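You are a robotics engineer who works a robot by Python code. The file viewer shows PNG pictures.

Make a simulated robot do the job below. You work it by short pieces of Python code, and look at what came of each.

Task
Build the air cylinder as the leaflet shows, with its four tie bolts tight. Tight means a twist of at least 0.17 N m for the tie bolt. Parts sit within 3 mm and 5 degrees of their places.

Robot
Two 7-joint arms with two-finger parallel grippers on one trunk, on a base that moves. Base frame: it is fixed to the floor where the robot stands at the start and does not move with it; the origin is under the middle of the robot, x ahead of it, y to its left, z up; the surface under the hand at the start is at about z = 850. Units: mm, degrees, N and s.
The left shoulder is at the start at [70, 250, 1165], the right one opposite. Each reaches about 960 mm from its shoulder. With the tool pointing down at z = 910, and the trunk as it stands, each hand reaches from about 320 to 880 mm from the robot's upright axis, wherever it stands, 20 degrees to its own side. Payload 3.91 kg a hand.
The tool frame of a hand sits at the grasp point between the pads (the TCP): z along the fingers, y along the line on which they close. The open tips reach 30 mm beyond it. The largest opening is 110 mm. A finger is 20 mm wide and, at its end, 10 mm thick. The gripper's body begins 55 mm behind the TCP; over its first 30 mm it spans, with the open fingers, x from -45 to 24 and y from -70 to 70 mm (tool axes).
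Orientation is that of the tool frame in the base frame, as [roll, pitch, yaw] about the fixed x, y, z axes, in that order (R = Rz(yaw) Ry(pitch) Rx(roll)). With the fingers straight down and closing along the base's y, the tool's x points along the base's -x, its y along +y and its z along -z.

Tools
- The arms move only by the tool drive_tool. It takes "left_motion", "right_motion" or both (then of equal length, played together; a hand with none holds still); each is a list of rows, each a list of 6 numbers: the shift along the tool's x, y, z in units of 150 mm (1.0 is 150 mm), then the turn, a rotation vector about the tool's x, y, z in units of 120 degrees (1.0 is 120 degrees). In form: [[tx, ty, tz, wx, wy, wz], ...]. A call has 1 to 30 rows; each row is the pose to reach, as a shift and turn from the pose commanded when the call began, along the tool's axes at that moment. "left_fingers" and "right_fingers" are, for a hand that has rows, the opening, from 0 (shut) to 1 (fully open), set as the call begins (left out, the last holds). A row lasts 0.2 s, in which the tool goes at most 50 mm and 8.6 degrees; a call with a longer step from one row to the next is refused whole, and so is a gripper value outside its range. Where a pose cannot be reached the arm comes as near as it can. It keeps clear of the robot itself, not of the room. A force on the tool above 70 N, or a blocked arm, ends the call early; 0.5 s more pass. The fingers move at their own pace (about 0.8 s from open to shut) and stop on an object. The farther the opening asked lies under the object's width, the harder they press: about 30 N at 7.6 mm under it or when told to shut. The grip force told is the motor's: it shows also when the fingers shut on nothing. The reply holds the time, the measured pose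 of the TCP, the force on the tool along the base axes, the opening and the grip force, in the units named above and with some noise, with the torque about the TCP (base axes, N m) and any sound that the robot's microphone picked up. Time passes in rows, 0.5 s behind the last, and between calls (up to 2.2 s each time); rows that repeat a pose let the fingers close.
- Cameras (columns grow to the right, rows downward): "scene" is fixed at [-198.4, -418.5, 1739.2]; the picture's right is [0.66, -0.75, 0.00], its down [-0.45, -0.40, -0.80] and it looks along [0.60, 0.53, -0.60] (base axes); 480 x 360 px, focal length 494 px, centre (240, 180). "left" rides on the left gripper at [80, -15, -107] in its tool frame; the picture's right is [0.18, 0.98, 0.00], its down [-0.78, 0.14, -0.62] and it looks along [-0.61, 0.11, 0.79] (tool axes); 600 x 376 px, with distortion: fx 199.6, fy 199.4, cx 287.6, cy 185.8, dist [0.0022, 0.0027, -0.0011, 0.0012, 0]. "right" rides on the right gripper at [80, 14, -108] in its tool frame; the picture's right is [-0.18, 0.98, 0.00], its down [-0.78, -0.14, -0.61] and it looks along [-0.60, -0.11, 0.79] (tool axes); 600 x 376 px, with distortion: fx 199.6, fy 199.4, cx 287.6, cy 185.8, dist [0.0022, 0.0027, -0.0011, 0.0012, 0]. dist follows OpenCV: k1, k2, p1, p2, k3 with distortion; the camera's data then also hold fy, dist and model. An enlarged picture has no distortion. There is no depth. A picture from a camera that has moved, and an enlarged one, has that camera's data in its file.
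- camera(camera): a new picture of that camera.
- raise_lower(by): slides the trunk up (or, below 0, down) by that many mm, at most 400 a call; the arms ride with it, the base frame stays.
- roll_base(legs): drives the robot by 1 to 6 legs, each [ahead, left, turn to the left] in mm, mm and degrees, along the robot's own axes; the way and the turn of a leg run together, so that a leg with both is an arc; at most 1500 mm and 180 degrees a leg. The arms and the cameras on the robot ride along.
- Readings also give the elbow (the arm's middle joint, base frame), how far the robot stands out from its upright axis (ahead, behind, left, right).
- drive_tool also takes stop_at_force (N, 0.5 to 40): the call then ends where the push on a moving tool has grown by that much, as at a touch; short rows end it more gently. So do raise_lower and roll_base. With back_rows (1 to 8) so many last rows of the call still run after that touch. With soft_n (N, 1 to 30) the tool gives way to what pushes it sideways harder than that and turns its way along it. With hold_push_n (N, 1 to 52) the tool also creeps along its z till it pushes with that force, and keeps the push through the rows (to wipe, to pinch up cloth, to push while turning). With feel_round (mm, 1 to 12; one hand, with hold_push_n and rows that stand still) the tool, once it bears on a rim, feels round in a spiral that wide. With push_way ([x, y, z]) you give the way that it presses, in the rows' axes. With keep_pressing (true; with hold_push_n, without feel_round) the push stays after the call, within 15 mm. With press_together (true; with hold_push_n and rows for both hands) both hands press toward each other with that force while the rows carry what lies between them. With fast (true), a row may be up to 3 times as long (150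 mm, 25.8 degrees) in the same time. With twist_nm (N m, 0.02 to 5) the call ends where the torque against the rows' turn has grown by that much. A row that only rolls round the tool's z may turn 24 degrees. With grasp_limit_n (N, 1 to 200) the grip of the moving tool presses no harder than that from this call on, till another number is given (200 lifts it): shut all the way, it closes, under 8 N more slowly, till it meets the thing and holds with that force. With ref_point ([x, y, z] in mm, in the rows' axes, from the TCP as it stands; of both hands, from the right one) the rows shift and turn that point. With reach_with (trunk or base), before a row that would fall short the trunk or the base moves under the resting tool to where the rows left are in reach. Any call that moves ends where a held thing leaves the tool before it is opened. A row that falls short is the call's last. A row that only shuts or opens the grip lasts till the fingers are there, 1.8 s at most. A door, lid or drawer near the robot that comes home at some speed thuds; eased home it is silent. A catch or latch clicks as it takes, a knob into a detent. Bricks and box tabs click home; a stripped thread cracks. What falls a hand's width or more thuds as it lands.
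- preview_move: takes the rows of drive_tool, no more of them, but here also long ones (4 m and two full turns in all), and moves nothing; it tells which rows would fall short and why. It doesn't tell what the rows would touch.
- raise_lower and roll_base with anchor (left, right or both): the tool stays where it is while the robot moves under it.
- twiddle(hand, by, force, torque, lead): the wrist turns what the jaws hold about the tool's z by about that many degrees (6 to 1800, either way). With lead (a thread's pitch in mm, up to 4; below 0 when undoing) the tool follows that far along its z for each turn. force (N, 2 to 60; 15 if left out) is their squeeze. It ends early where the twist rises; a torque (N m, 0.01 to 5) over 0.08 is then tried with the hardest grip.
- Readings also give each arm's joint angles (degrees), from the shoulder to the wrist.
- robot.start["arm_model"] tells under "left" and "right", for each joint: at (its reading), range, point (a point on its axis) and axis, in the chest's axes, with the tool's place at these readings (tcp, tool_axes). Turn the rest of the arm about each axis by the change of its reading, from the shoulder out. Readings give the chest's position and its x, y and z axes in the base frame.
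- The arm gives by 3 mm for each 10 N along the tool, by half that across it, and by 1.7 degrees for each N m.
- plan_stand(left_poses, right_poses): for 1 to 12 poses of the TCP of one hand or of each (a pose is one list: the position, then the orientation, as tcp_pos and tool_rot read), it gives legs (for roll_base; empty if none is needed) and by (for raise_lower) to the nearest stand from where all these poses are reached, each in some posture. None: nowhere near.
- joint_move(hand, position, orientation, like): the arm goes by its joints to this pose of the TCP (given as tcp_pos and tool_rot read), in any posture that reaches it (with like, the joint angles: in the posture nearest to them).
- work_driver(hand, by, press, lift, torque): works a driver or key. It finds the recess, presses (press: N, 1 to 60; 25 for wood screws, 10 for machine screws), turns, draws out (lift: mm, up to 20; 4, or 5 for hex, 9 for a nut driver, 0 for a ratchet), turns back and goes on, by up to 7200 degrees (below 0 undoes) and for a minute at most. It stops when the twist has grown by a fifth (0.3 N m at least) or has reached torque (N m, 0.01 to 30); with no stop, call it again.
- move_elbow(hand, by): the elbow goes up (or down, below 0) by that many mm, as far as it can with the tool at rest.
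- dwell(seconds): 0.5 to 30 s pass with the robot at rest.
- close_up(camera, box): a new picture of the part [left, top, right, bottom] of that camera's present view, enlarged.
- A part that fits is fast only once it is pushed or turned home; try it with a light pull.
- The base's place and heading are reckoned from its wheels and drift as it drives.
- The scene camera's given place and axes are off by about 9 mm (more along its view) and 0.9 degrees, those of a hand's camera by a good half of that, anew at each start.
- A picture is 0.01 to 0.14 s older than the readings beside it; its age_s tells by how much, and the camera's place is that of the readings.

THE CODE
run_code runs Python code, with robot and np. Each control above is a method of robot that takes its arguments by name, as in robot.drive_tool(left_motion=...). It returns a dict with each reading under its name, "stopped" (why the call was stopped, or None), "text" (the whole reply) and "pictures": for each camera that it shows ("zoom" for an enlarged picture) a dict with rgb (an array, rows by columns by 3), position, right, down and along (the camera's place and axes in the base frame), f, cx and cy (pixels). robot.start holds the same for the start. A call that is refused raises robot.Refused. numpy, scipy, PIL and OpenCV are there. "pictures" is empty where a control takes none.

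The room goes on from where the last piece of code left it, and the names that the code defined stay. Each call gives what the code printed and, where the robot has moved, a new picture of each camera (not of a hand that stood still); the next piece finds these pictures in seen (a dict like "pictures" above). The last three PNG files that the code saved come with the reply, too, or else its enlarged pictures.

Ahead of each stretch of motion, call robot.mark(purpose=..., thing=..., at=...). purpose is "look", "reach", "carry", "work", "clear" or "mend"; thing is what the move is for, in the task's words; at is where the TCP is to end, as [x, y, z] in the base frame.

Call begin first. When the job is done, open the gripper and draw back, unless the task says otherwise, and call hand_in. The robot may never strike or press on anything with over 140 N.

Request:
begin()

```text
The code runs in /workdir/runs/start0.
time: 0.0
left_tcp_pos: [456.4, 547.7, 1162.7]
left_tool_rot: [-179.9, -0.1, -180.0]
left_wrist_force: [-0.7, -0.4, 0.7]
left_torque: [-0.02, 0.0, 0.01]
left_opening: 110.2
left_grasp_force: 0.0
left_joint angles: [113.7, 82.9, -86.8, 101.4, 98.7, -115.4, 20.6]
left_elbow: [134.1, 643.5, 1192.0]
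right_tcp_pos: [501.3, 13.4, 1187.6]
right_tool_rot: [-179.9, 0.1, 179.9]
right_wrist_force: [0.5, 0.6, -0.3]
right_torque: [0.03, -0.01, 0.02]
right_opening: 109.9
right_grasp_force: 0.0
right_joint angles: [103.3, 15.2, -73.4, 96.2, -74.5, 107.9, -94.6]
right_elbow: [450.0, -335.8, 1263.6]
trunk travel left (down, up): [-600.0, 340.0]
robot x, y, heading: [1.6, -2.0, -0.1]
stands out: [546.0, 290.0, 713.0, 405.0]
chest position: [4.2, 2.1, 1165.7]
chest axes: [[1.0, 0.0, -0.0034], [0.0, 1.0, -0.0019], [0.0034, 0.0019, 1.0]]
at 0 s; pictures: scene, right, left
```

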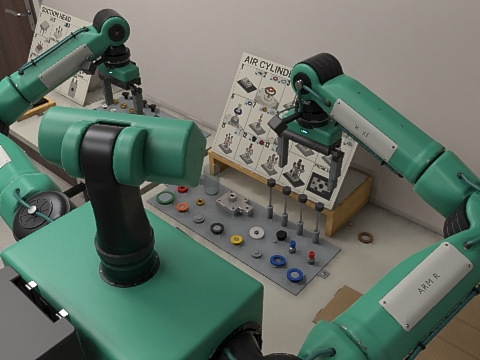

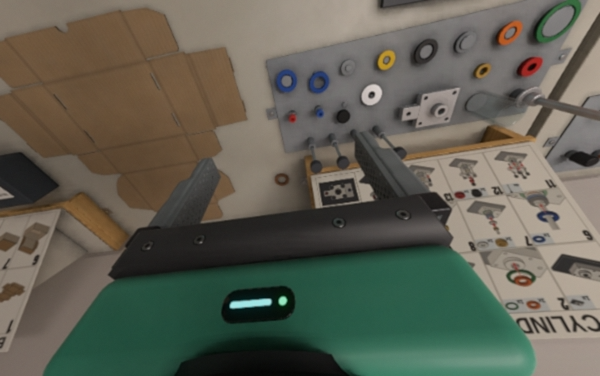

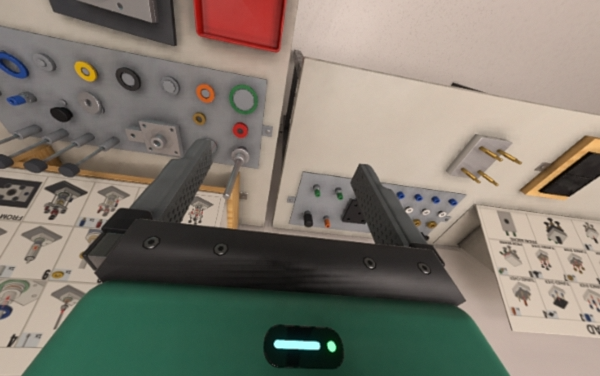

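```python
from PIL import Image
import os
print(robot.start.keys())
for k,v in robot.start['pictures'].items():
    print(k,{a:b for a,b in v.items() if a!='rgb'})
print(robot.start['arm_model'])
r=robot.close_up(camera='scene',box=[200,40,370,220])
print(r['text']); print(r['pictures']['zoom']['rgb'].shape)
r=robot.close_up(camera='scene',box=[140,160,350,310])
```

```text
dict_keys(['stopped', 'text', 'time', 'left_tcp_pos', 'left_tool_rot', 'left_wrist_force', 'left_torque', 'left_opening', 'left_grasp_force', 'left_joint angles', 'left_elbow', 'right_tcp_pos', 'right_tool_rot', 'right_wrist_force', 'right_torque', 'right_opening', 'right_grasp_force', 'right_joint angles', 'right_elbow', 'trunk travel left (down, up)', 'robot x, y, heading', 'stands out', 'chest position', 'chest axes', 'pictures', 'arm_model'])
scene {'position': array([-198.4, -418.5, 1739.2]), 'right': array([ 0.6598, -0.7514,  0.    ]), 'down': array([-0.4505, -0.3956, -0.8003]), 'along': array([ 0.6014,  0.5281, -0.5996]), 'f': 494.5, 'cx': 240.0, 'cy': 180.0, 'age_s': 0.043}
right {'position': array([ 420.8,   28. , 1295.9]), 'right': array([ 1.788e-01,  9.839e-01, -5.000e-04]), 'down': array([ 0.7763, -0.1407,  0.6145]), 'along': array([ 0.6045, -0.1103, -0.7889]), 'f': 199.6, 'cx': 287.6, 'cy': 185.8, 'fy': 199.4, 'dist': array([ 0.0022,  0.0027, -0.0011,  0.0012,  0.    ]), 'model': 'radial', 'age_s': 0.043}
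left {'position': array([ 376.7,  533.7, 1271. ]), 'right': array([-0.1781,  0.984 , -0.0026]), 'down': array([0.7763, 0.1421, 0.6142]), 'along': array([ 0.6048,  0.1074, -0.7891]), 'f': 199.6, 'cx': 287.6, 'cy': 185.8, 'fy': 199.4, 'dist': array([ 0.0022,  0.0027, -0.0011,  0.0012,  0.    ]), 'model': 'radial', 'age_s': 0.019}
{'left': {'at': [113.71, 82.85, -86.82, 101.41, 98.68, -115.38, 20.6], 'range': [[-66.0, 170.0], [-23.0, 147.0], [-147.0, 147.0], [2.0, 144.0], [-164.0, 164.0], [-115.0, 115.0], [-172.0, 172.0]], 'point': [[66.1, 172.2, 0.9], [66.1, 247.8, 1.0], [79.7, 366.9, 7.3], [129.2, 642.2, 30.9], [234.8, 623.4, 85.0], [447.0, 543.2, 193.8], [447.3, 543.3, 138.8]], 'axis': [[0.0, -1.0, -0.0019], [-0.4052, -0.0017, 0.9142], [-0.1137, -0.9921, -0.0522], [0.4548, -0.0052, -0.8906], [-0.8433, 0.3188, -0.4326], [-0.3516, -0.9361, -0.0046], [-0.0058, -0.0027, 1.0]], 'slides': [False, False, False, False, False, False, False], 'tcp': [448.1, 543.7, 3.8], 'tool_axes': [[-1.0, -0.0003, -0.0058], [-0.0003, 1.0, 0.0027], [0.0058, 0.0027, -1.0]]}, 'right': {'at': [103.26, 15.21, -73.45, 96.24, -74.51, 107.94, -94.59], 'range': [[-66.0, 170.0], [-23.0, 147.0], [-147.0, 147.0], [2.0, 144.0], [-164.0, 164.0], [-115.0, 115.0], [-172.0, 172.0]], 'point': [[66.1, -176.6, 0.2], [66.1, -252.2, 0.1], [178.7, -283.7, 27.0], [445.0, -338.7, 96.4], [473.0, -229.8, 138.4], [491.9, 8.6, 216.7], [492.2, 8.7, 161.7]], 'axis': [[0.0, -1.0, -0.0019], [0.2327, 0.0018, -0.9726], [0.9385, -0.2627, 0.224], [-0.2957, -0.2766, 0.9144], [0.0752, 0.9474, 0.3109], [-0.9967, 0.081, -0.0057], [0.0059, 0.0026, -1.0]], 'slides': [False, False, False, False, False, False, False], 'tcp': [493.0, 9.1, 26.7], 'tool_axes': [[-1.0, 0.001, -0.0059], [0.001, 1.0, 0.0026], [0.0059, 0.0026, -1.0]]}}
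2.00 times; it has an f, cx and cy of its own
(360, 480, 3)
at 0 s; pictures: 002_zoom.png, 003_zoom.png
```

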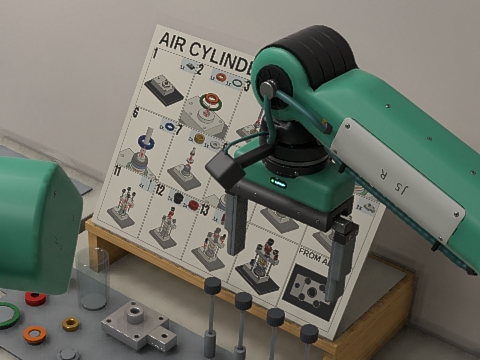

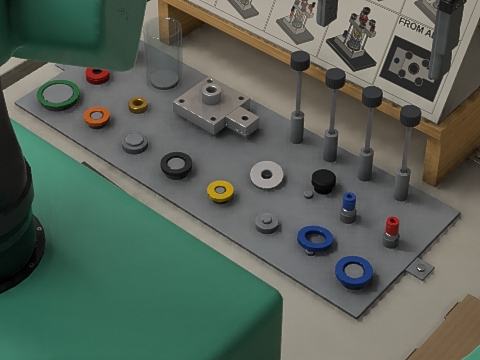

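```python
import cv2
def zoom(cam,box,name=None,rot=False,scale=2):
    r=robot.close_up(camera=cam,box=list(box))
    p=r['pictures']['zoom']
    if name:
        im=p['rgb']
        if rot: im=im[::-1,::-1]
        im=cv2.resize(im,None,fx=scale,fy=scale,interpolation=cv2.INTER_CUBIC)
        Image.fromarray(im).save(name)
    return p
zoom('scene',[220,50,300,110],'a.png')
zoom('scene',[210,90,290,150],'b.png')
zoom('scene',[205,125,285,185],'c.png')
```

```text
at 0 s; pictures: a.png, b.png, c.png
```

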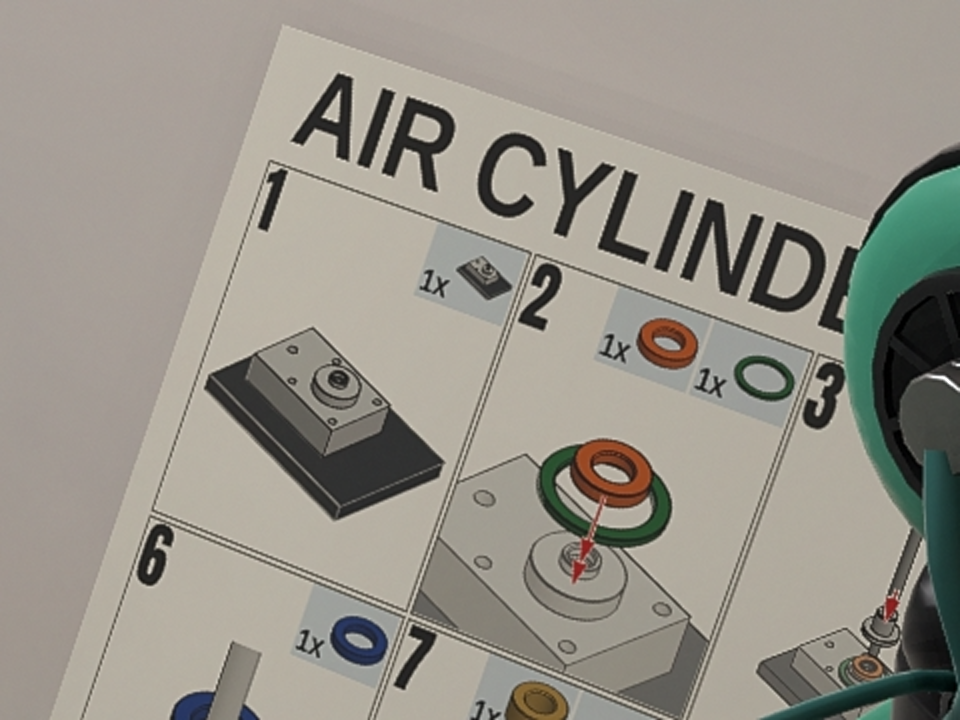

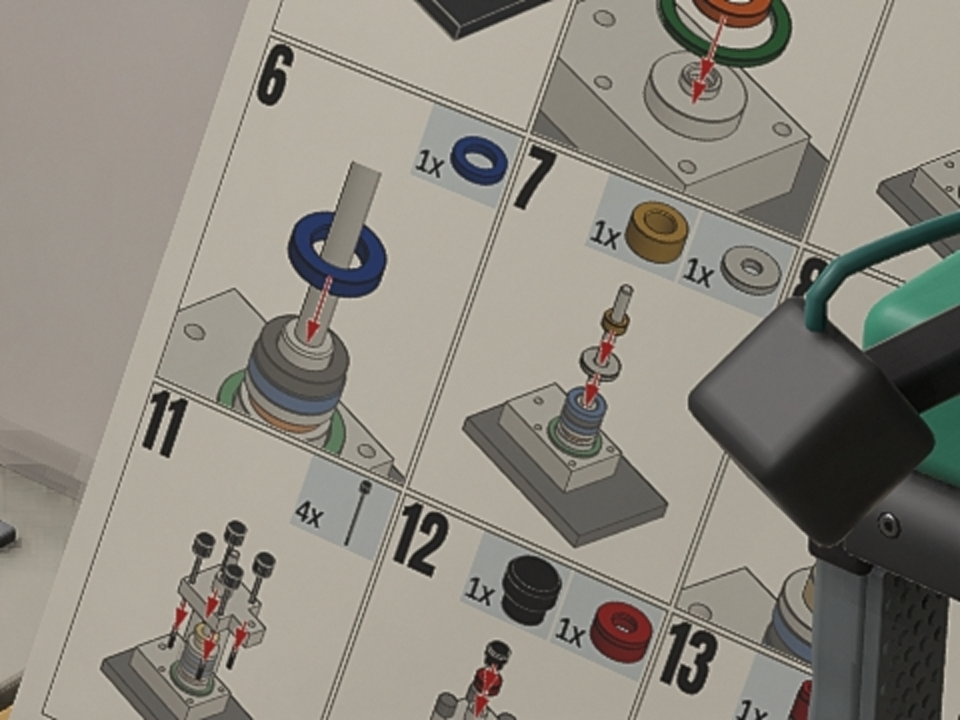

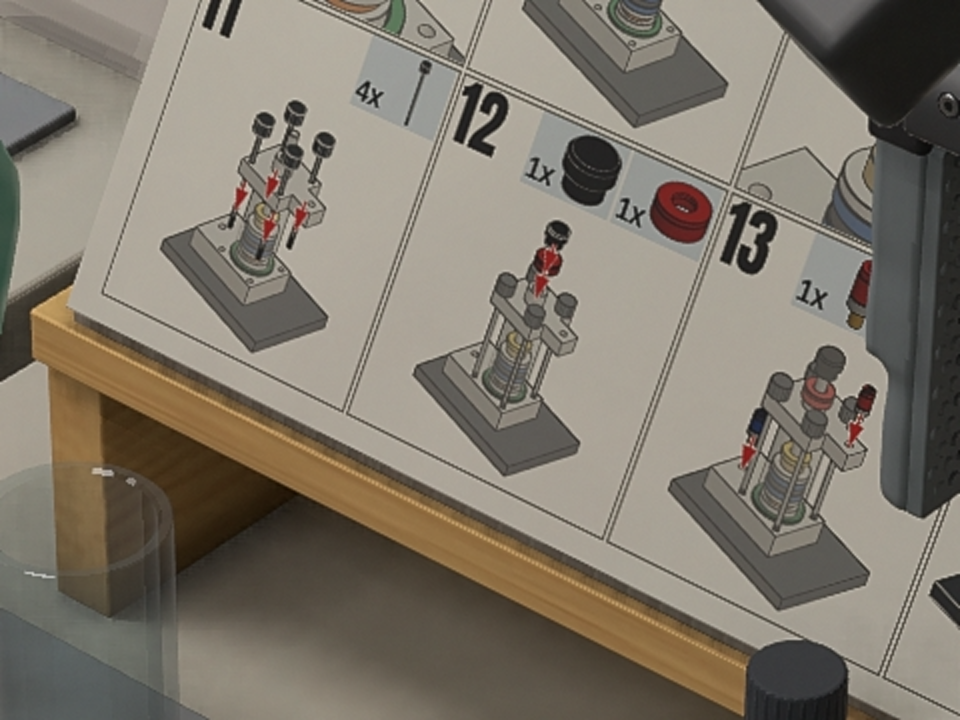

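```python
zoom('right',[400,130,600,340],'a.png',rot=True)
zoom('left',[0,160,200,360],'b.png',rot=True)
zoom('scene',[265,130,345,210],'c.png')
```

```text
at 0 s; pictures: a.png, b.png, c.png
```

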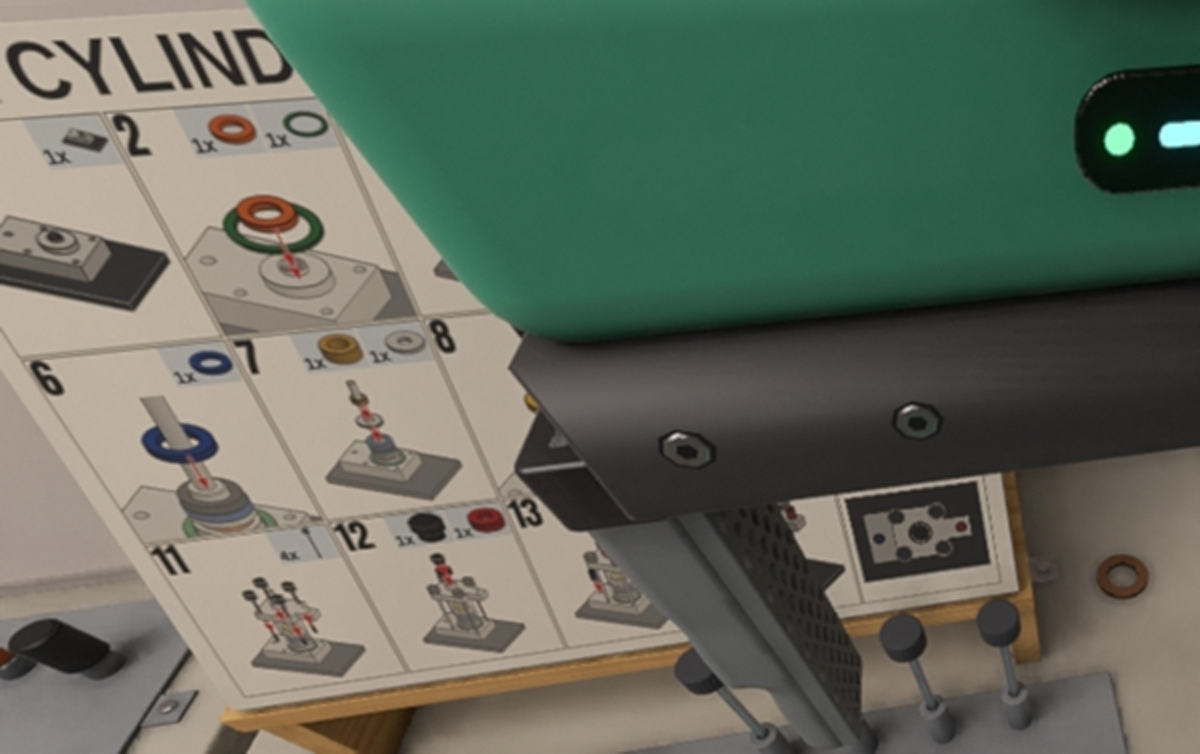

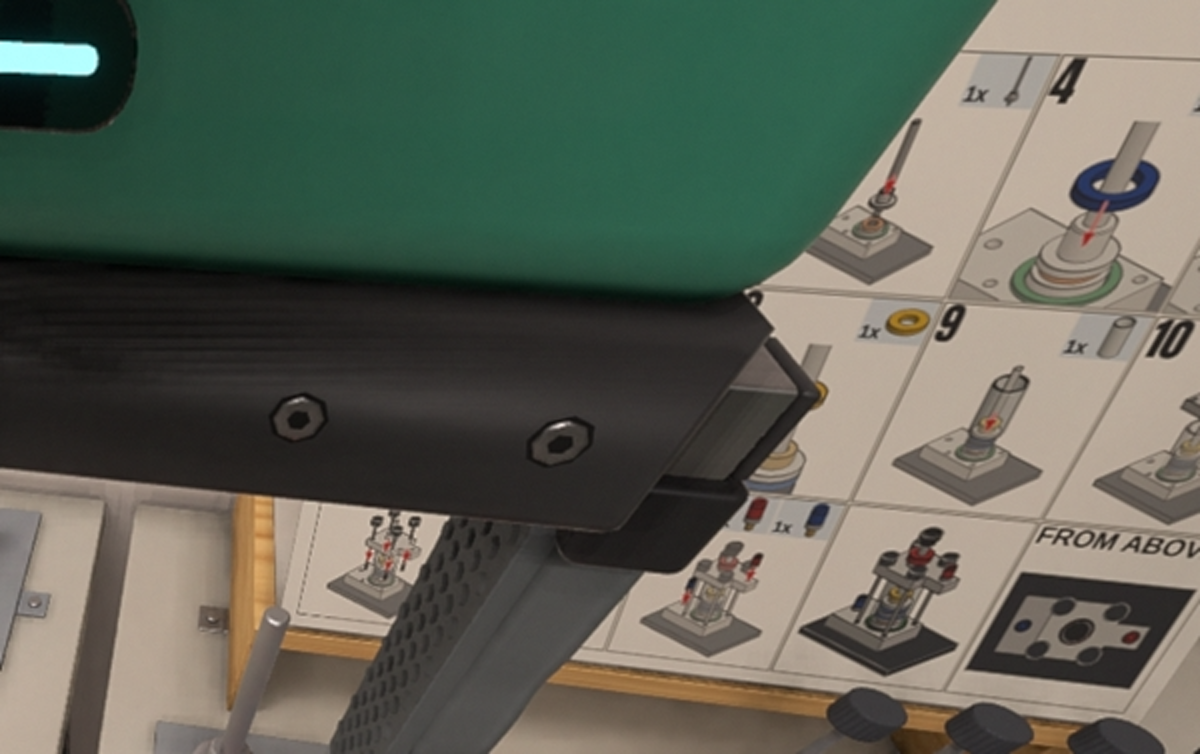

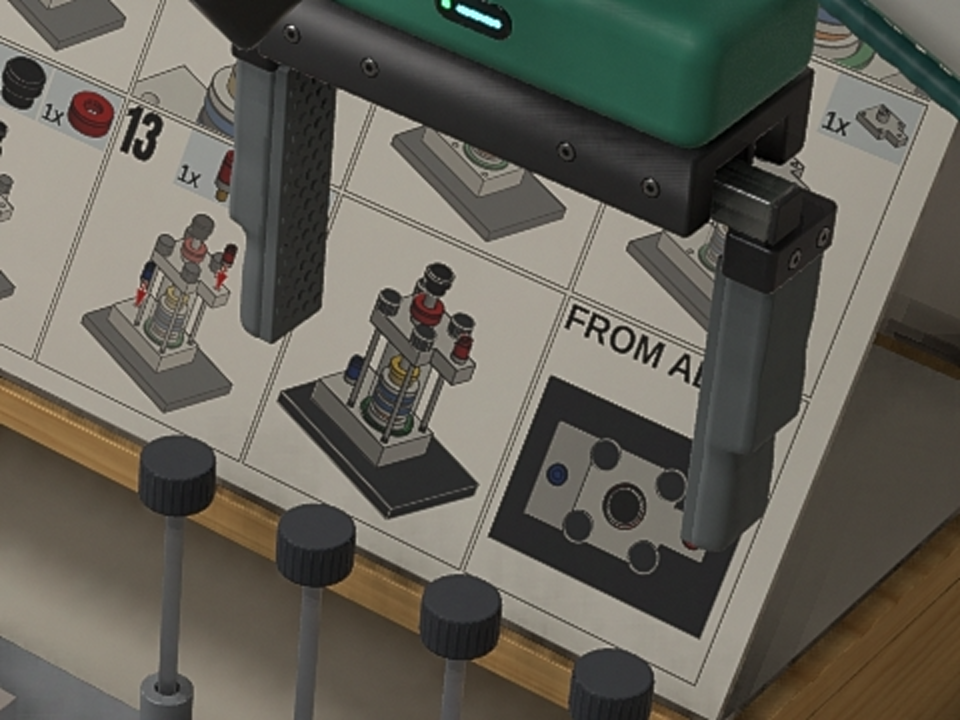

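```python
zoom('left',[0,200,100,300],'a.png',rot=True)
zoom('left',[0,0,300,200],'b.png',rot=True)
zoom('right',[260,0,600,190],'c.png',rot=True)
```

```text
at 0 s; pictures: a.png, b.png, c.png
```

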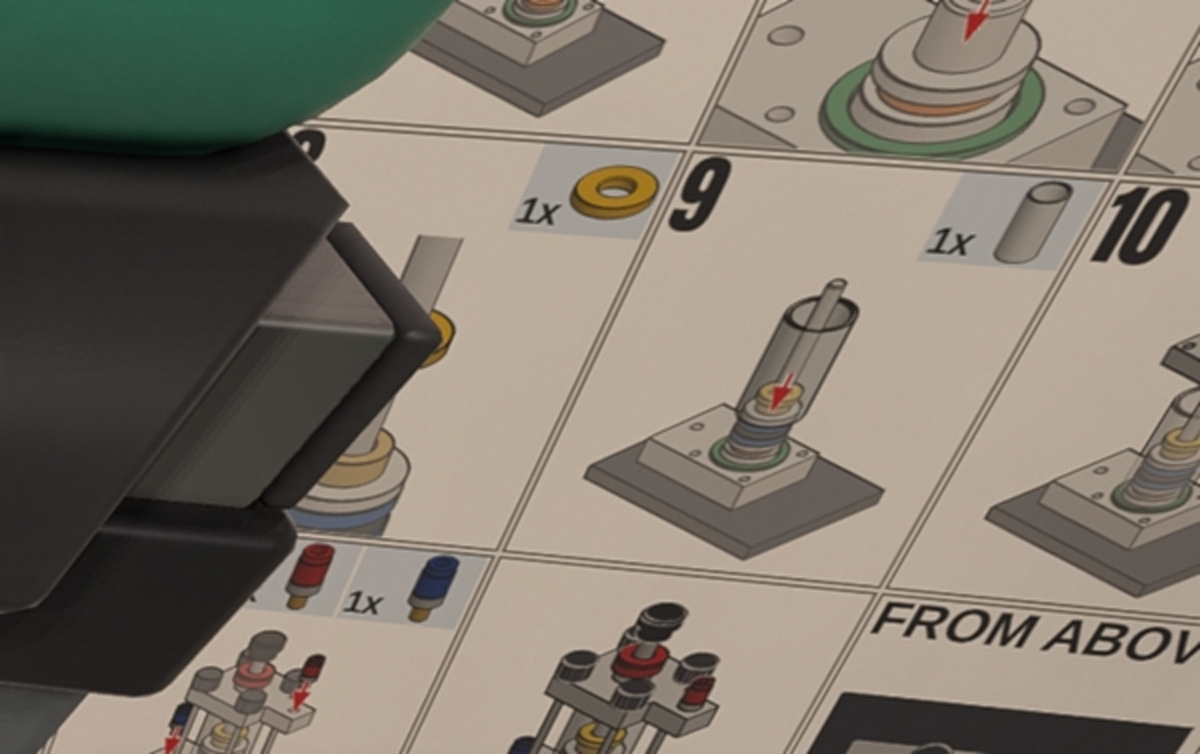

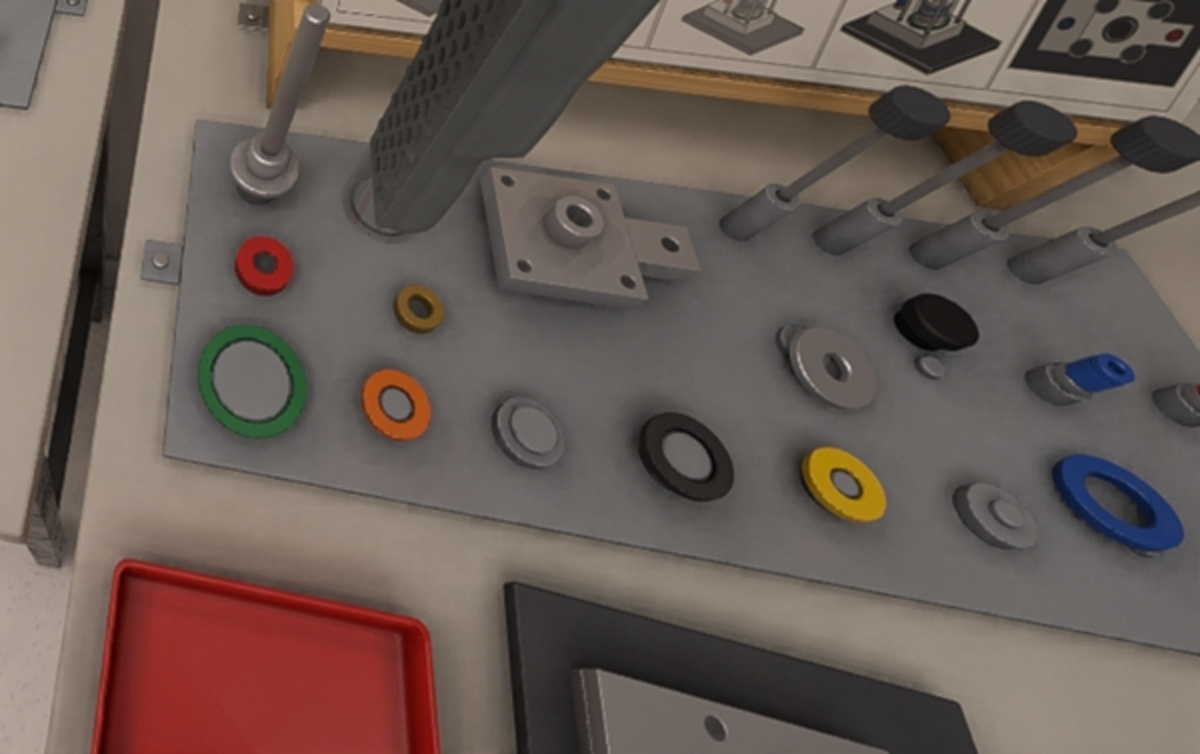

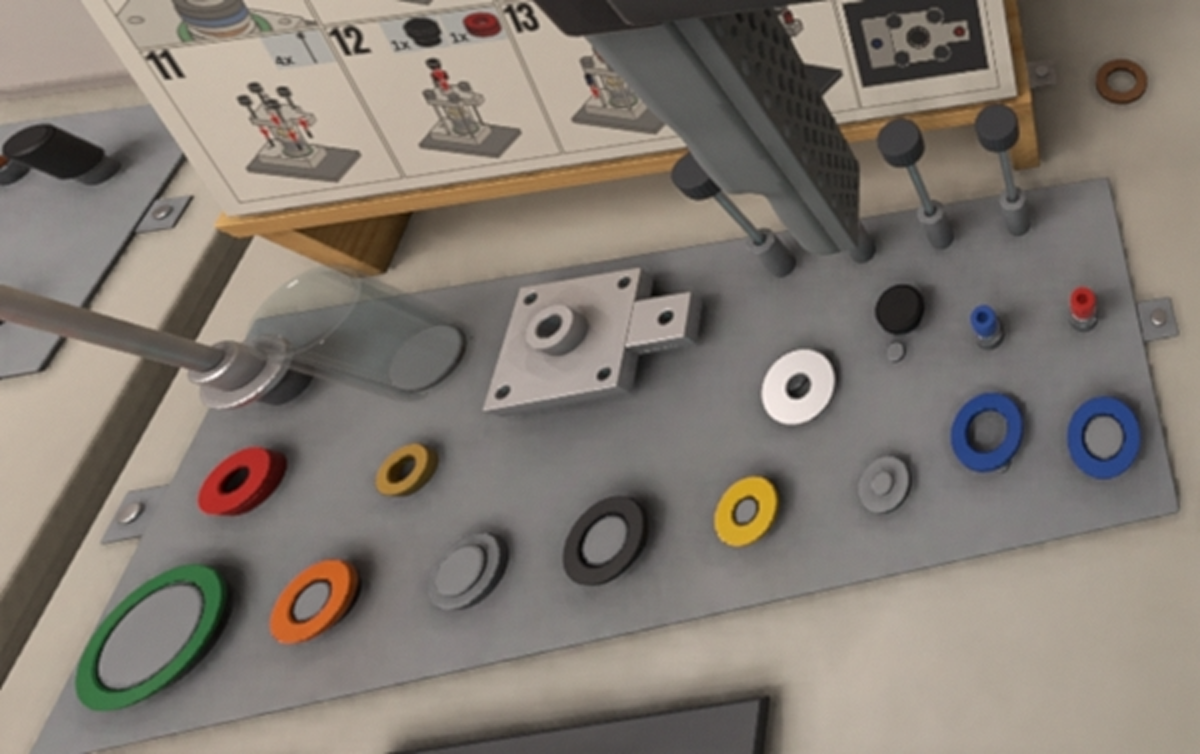

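```python
Z={}
Z['s1']=zoom('scene',[245,215,325,275],'a.png')
Z['s2']=zoom('scene',[260,235,340,295],'b.png')
Z['s3']=zoom('scene',[150,170,230,230],'c.png')
```

```text
at 0 s; pictures: a.png, b.png, c.png
```

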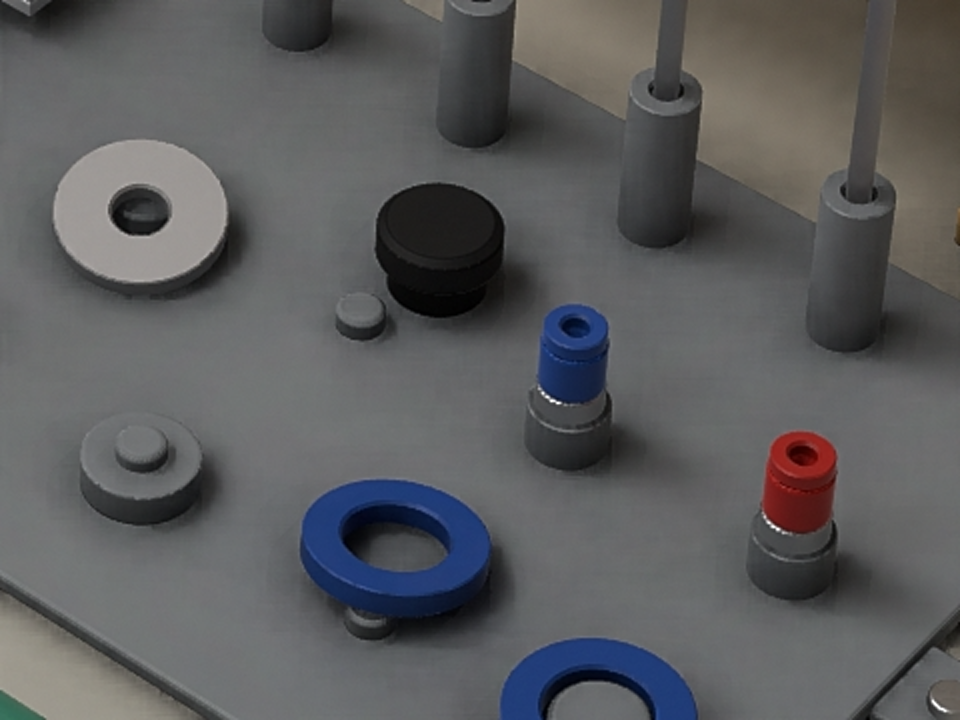

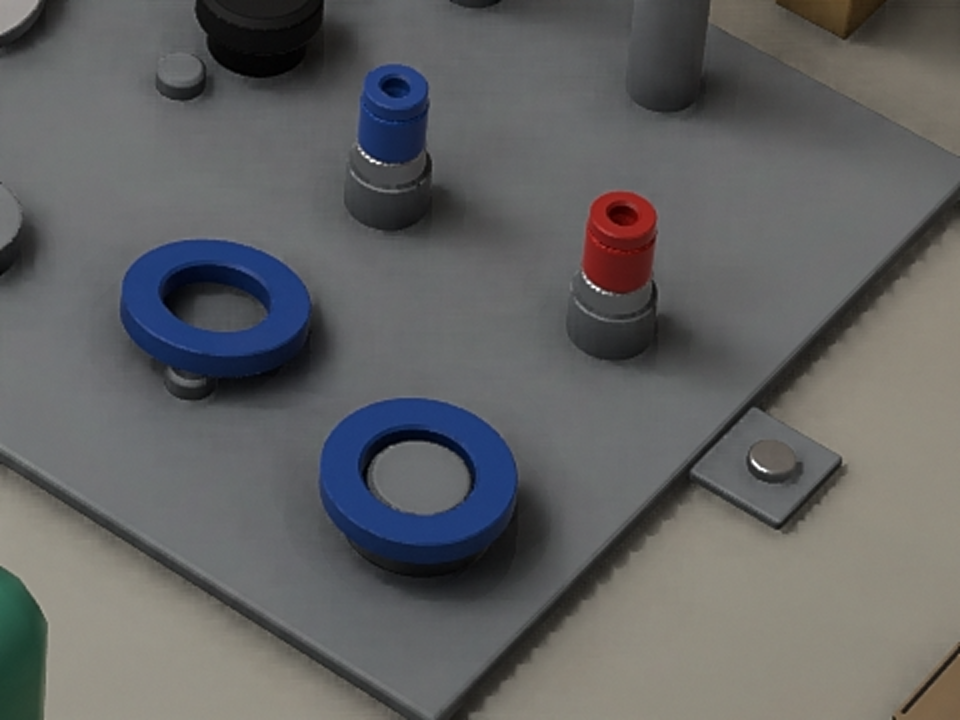

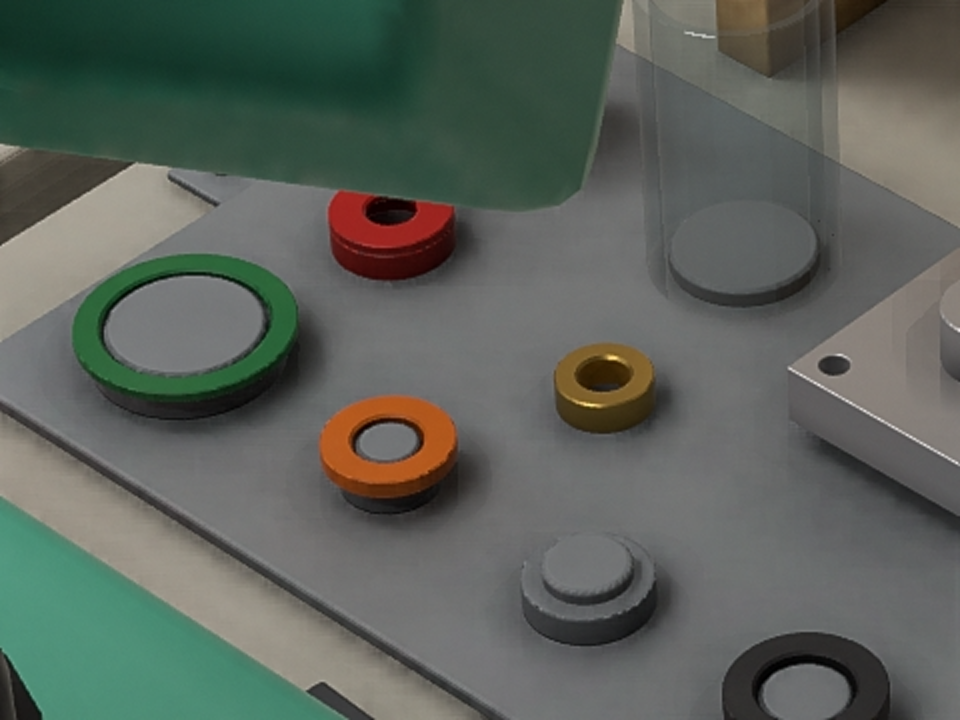

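```python
Z['s4']=zoom('scene',[195,170,275,230],'a.png')
Z['r1']=zoom('right',[270,50,390,130],'b.png',rot=True)
Z['l1']=zoom('left',[0,40,120,130],'c.png',rot=True)
```

```text
at 0 s; pictures: a.png, b.png, c.png
```

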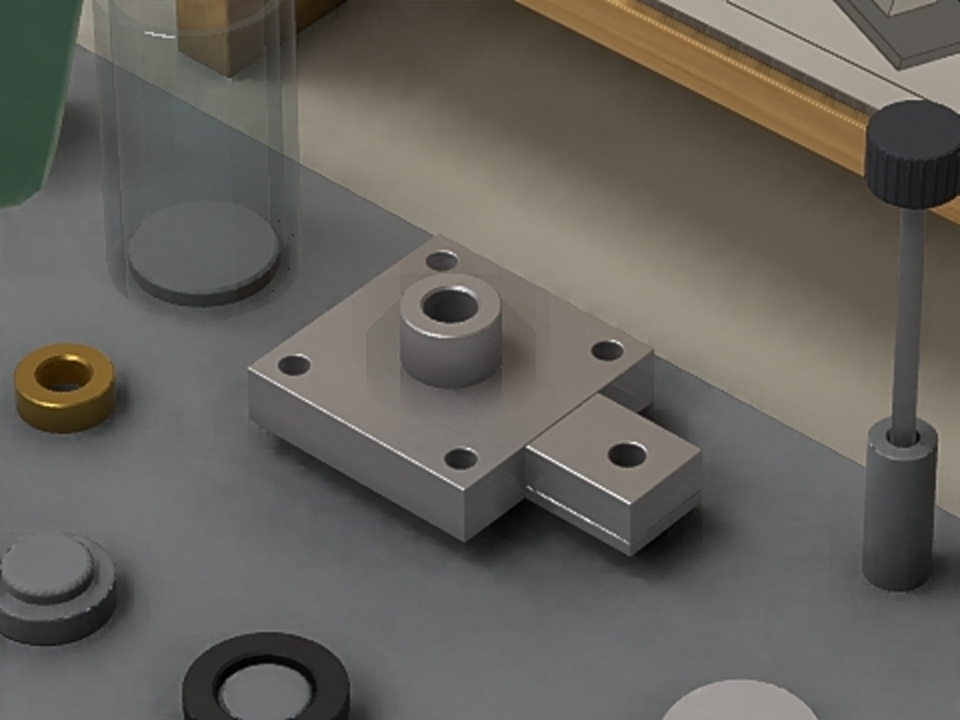

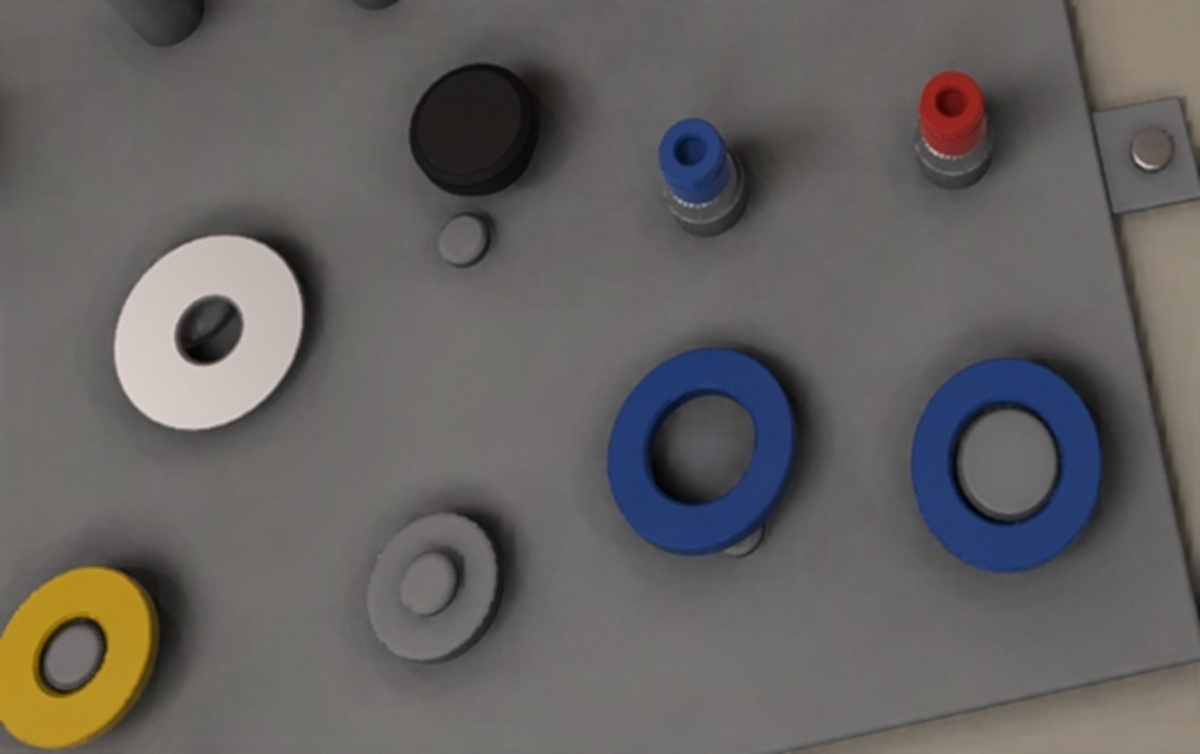

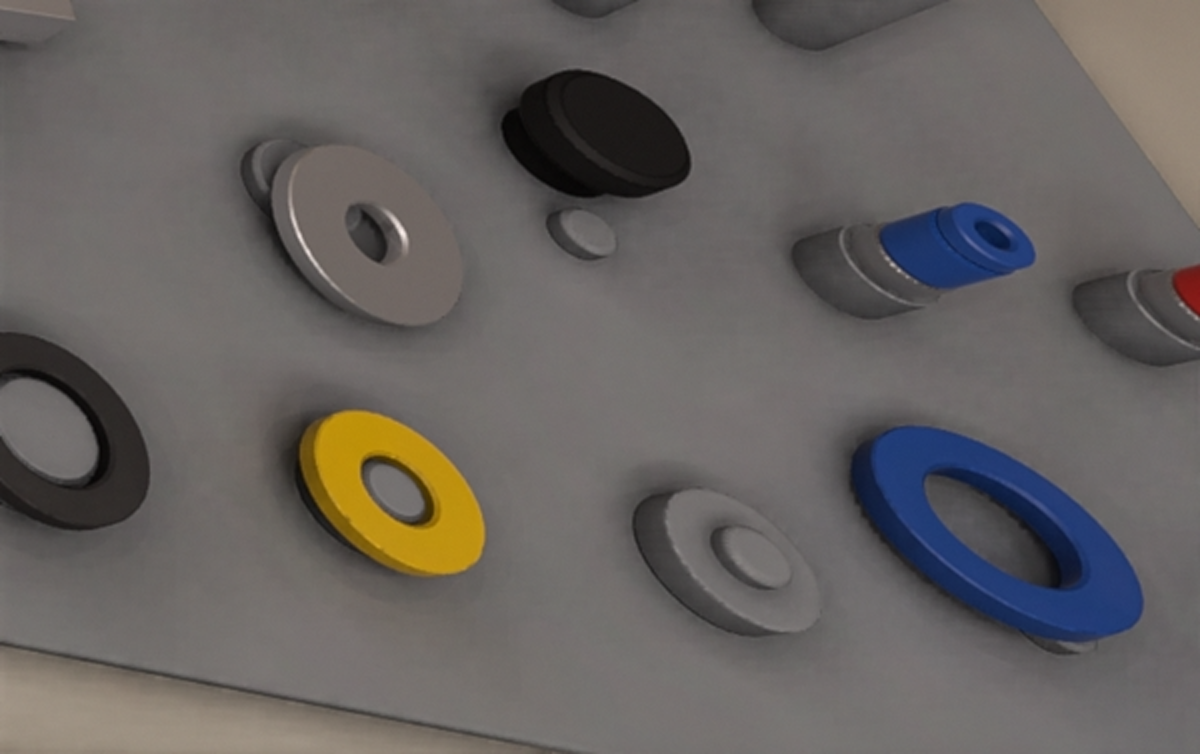

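```python
from scipy.spatial.transform import Rotation as Rot
from scipy.optimize import least_squares
np.set_printoptions(precision=2,suppress=True,linewidth=160)
def ray(p,u,v):
    fy=p.get('fy',p['f'])
    x=(u-p['cx'])/p['f']; y=(v-p['cy'])/fy
    if 'dist' in p and p['dist'] is not None and np.any(p['dist']):
        K=np.array([[p['f'],0,p['cx']],[0,fy,p['cy']],[0,0,1]])
        x,y=cv2.undistortPoints(np.array([[[u,v]]],float),K,np.array(p['dist'],float))[0,0]
    d=p['along']+x*p['right']+y*p['down']
    return np.array(p['position'],float),d/np.linalg.norm(d)
def proj(p,X):
    X=np.asarray(X,float); d=X-p['position']
    x=d@p['right']/(d@p['along']); y=d@p['down']/(d@p['along'])
    if 'dist' in p and p['dist'] is not None and np.any(p['dist']):
        k1,k2,p1,p2,k3=p['dist']; r2=x*x+y*y; k=1+k1*r2+k2*r2*r2
        x,y=x*k+2*p1*x*y+p2*(r2+2*x*x), y*k+p1*(r2+2*y*y)+2*p2*x*y
    return np.stack([p['cx']+p['f']*x,p['cy']+p.get('fy',p['f'])*y],-1)
def tri(rays):
    A=np.zeros((3,3));b=np.zeros(3)
    for o,d in rays:
        M=np.eye(3)-np.outer(d,d);A+=M;b+=M@o
    X=np.linalg.solve(A,b)
    return X,[np.linalg.norm(np.cross(X-o,d)) for o,d in rays]
def onz(r,z):
    o,d=r; return o+d*(z-o[2])/d[2]
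for k in Z: print(k,{a:b for a,b in Z[k].items() if a!='rgb'})
ZL=zoom('left',[0,0,300,200]); ZR=zoom('right',[260,0,600,190]); ZS=zoom('scene',[140,160,350,310])
def rr(p,u,v,rot=True,s=2):
    h,w=p['rgb'].shape[:2]
    u=(u+.5)/s-.5; v=(v+.5)/s-.5
    if rot: u=w-1-u; v=h-1-v
    return ray(p,u,v)
pts={'green':((252,380),(152,637),(59,94)),'orange':((396,403),(313,601),(97,116)),'black':((686,456),(604,540),(176,163)),'yellow':((844,484),(746,511),(220,190)),
'red':((265,263),(239,481),(98,73)),'brass':((420,306),(404,470),(137,103)),'washer':((835,366),(798,386),(266,174)),'blue1':((1119,502),(987,431),(314,237)),
'blue2':(None,(1104,437),(354,270)),'knob':((941,320),(899,307),(324,177)),'bluefit':((1114,368),(983,317),(349,196)),'redfit':(None,(1083,298),(393,220)),
'capboss':((579,214),(548,327),(211,88)),'capear':((670,244),(665,317),(245,117)),'bolt1':((913,108),(695,172),(300,57)),'bolt2':((1037,123),None,(336,74)),'bolt3':((1163,138),(900,137),(373,93)),'bolt4':(None,(997,123),(411,112)),
'rodtop':((317,14),None,None),'cap_h1':((508,180),(530,298),(211,80)),'cap_h2':((604,192),(624,283),(240,98)),'cap_h3':((628,282),(603,374),(214,119)),'cap_h4':((524,265),(503,392),(183,101))}
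for k,(l,r,s) in pts.items():
    R=[]
    if l: R.append(rr(ZL,*l))
    if r: R.append(rr(ZR,*r))
    if s: R.append(ray(ZS,*s))
    if len(R)>1:
        X,e=tri(R); print(k,X,np.array(e), tri(R[:2])[0])
```

```text
s1 {'position': array([-198.4, -418.5, 1739.2]), 'right': array([ 0.66, -0.75,  0.  ]), 'down': array([-0.45, -0.4 , -0.8 ]), 'along': array([ 0.6 ,  0.53, -0.6 ]), 'f': 2967.3, 'cx': -30.0, 'cy': -210.0, 'age_s': 0.043}
s2 {'position': array([-198.4, -418.5, 1739.2]), 'right': array([ 0.66, -0.75,  0.  ]), 'down': array([-0.45, -0.4 , -0.8 ]), 'along': array([ 0.6 ,  0.53, -0.6 ]), 'f': 2967.3, 'cx': -120.0, 'cy': -330.0, 'age_s': 0.043}
s3 {'position': array([-198.4, -418.5, 1739.2]), 'right': array([ 0.66, -0.75,  0.  ]), 'down': array([-0.45, -0.4 , -0.8 ]), 'along': array([ 0.6 ,  0.53, -0.6 ]), 'f': 2967.3, 'cx': 540.0, 'cy': 60.0, 'age_s': 0.043}
s4 {'position': array([-198.4, -418.5, 1739.2]), 'right': array([ 0.66, -0.75,  0.  ]), 'down': array([-0.45, -0.4 , -0.8 ]), 'along': array([ 0.6 ,  0.53, -0.6 ]), 'f': 2967.3, 'cx': 270.0, 'cy': 60.0, 'age_s': 0.043}
r1 {'position': array([ 420.8,   28. , 1295.9]), 'right': array([ 0.18,  0.98, -0.  ]), 'down': array([ 0.78, -0.14,  0.61]), 'along': array([ 0.6 , -0.11, -0.79]), 'f': 941.2, 'cx': 101.1, 'cy': 638.6, 'age_s': 0.043}
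l1 {'position': array([ 376.7,  533.7, 1271. ]), 'right': array([-0.18,  0.98, -0.  ]), 'down': array([0.78, 0.14, 0.61]), 'along': array([ 0.6 ,  0.11, -0.79]), 'f': 833.9, 'cx': 1242.1, 'cy': 604.6, 'age_s': 0.019}
green [494.04 467.84 855.85] [4.93 3.2  6.08] [495.33 466.55 862.14]
orange [494.19 396.84 859.67] [5.71 2.88 7.1 ] [496.15 395.68 865.65]
black [493.53 263.1  863.94] [5.82 2.89 7.7 ] [495.89 262.47 869.68]
yellow [493.38 194.74 865.01] [6.37 2.83 8.23] [495.92 194.46 871.17]
red [558.29 463.47 855.2 ] [6.14 2.84 7.57] [559.7  461.96 861.51]
brass [547.34 379.71 857.06] [6.7  2.05 8.21] [549.66 378.18 862.28]
washer [550.67 174.63 862.64] [7.26 2.44 9.23] [553.21 174.18 868.63]
blue1 [507.91  71.98 863.98] [7.11 3.02 9.41] [510.68  72.41 870.89]
blue2 [496.01  13.3  854.92] [3.31 3.31] [496.01  13.3  854.92]
knob [582.55 117.02 870.81] [6.91 2.14 8.78] [584.78 116.9  876.26]
bluefit [561.28  67.2  889.35] [7.73 2.2  9.67] [563.8   67.37 895.47]
redfit [565.2   13.32 876.66] [4.34 4.34] [565.2   13.32 876.66]
capboss [599.03 302.99 891.17] [7.54 1.29 8.65] [601.37 301.98 895.87]
capear [598.89 248.3  876.04] [7.07 2.08 8.89] [601.21 247.52 881.14]
bolt1 [628.78 193.96 977.46] [8.68 1.07 9.7 ] [631.27 193.59 982.18]
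bolt2 [628.73 143.61 978.2 ] [9.02 9.02] [628.73 143.61 978.2 ]
bolt3 [630.02  93.48 978.4 ] [ 8.88  1.52 10.36] [632.69  93.28 983.43]
bolt4 [634.2   46.78 966.37] [5.13 5.13] [634.2   46.78 966.37]
cap_h1 [625.67 328.45 874.58] [6.55 2.03 8.11] [627.38 327.81 879.63]
cap_h2 [624.52 276.81 875.56] [ 8.55  1.89 10.35] [627.45 275.57 880.74]
cap_h3 [572.95 275.66 874.54] [6.9  2.69 8.74] [574.9  275.25 880.61]
cap_h4 [573.81 327.75 873.15] [6.64 2.52 8.17] [575.54 327.18 879.  ]
at 0 s; pictures: 019_zoom.png, 020_zoom.png, 021_zoom.png
```

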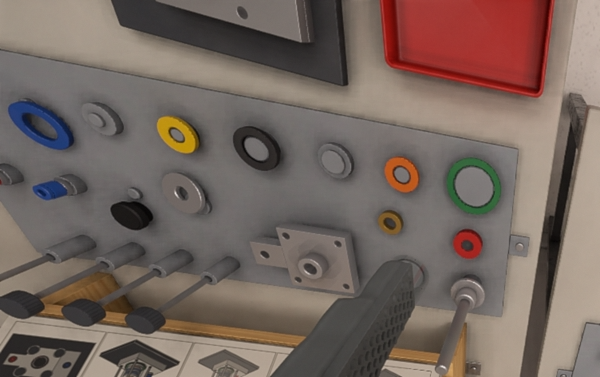

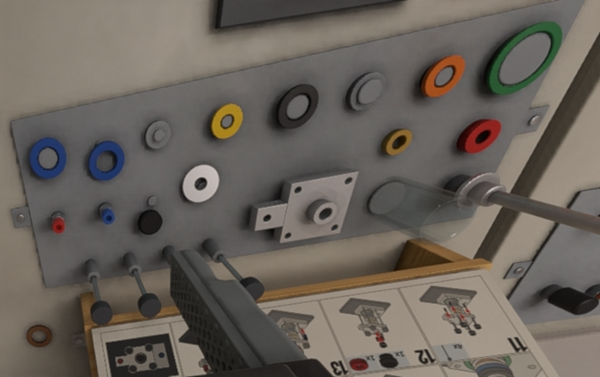

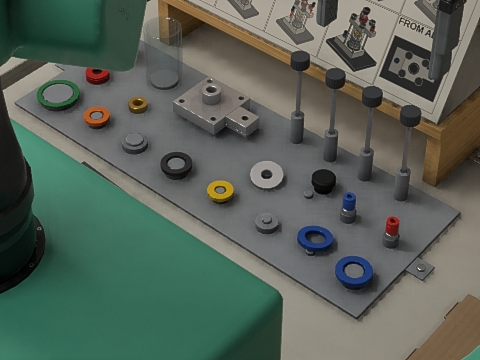

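```python
print('plate far right',tri([rr(ZL,958,702),rr(ZR,768,697)]))
for z in (860,): print('plate far left',onz(rr(ZL,512,583),z),onz(rr(ZL,958,702),z))
print('block',onz(rr(ZL,595,669),885),onz(rr(ZL,716,728),885))
print('bin',onz(rr(ZL,122,562),875),onz(rr(ZL,428,622),875))
X,e=tri([rr(ZL,265,165),rr(ZR,238,373)]);print('rod flange',X,e)
o,d=rr(ZL,317,14); t=((X[:2]-o[:2])@d[:2])/(d[:2]@d[:2]); print('rodtop',o+t*d)
print('tube',tri([rr(ZL,388,200),rr(ZR,427,357)]))
for i in range(5):
    r=robot.camera(camera='left'); p=r['pictures']['left']; print(p['position'],p['along'].round(4).tolist(), list(r.keys()) if i==0 else '')
print(r['text'])
a=zoom('left',[100,110,260,230],'a.png',rot=True)
a=zoom('left',[320,140,460,260],'b.png',rot=True)
a=zoom('scene',[265,60,365,190],'c.png')
```

```text
plate far right (array([420.86, 178.17, 866.44]), [np.float64(0.5350968204372359), np.float64(0.5350968204372587)])
plate far left [431.45 348.08 860.  ] [422.11 172.54 860.  ]
block [404.69 331.51 885.  ] [394.4 289.9 885. ]
bin [406.94 521.33 875.  ] [409.11 391.81 875.  ]
rod flange [609.51 467.91 884.05] [np.float64(2.021717000560067), np.float64(2.021717000559999)]
rodtop [ 610.31  470.89 1019.42]
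tube (array([611.72, 390.63, 860.34]), [np.float64(3.190261322403027), np.float64(3.190261322403241)])
[ 376.7  533.7 1271. ] [0.6048, 0.1074, -0.7891] ['stopped', 'text', 'taken', 'pictures']
[ 376.7  533.7 1271. ] [0.6048, 0.1074, -0.7891] 
[ 376.7  533.7 1271. ] [0.6048, 0.1074, -0.7891] 
[ 376.7  533.7 1271. ] [0.6048, 0.1074, -0.7891] 
[ 376.7  533.7 1271. ] [0.6048, 0.1074, -0.7891] 
taken
at 0 s; pictures: a.png, b.png, c.png
```

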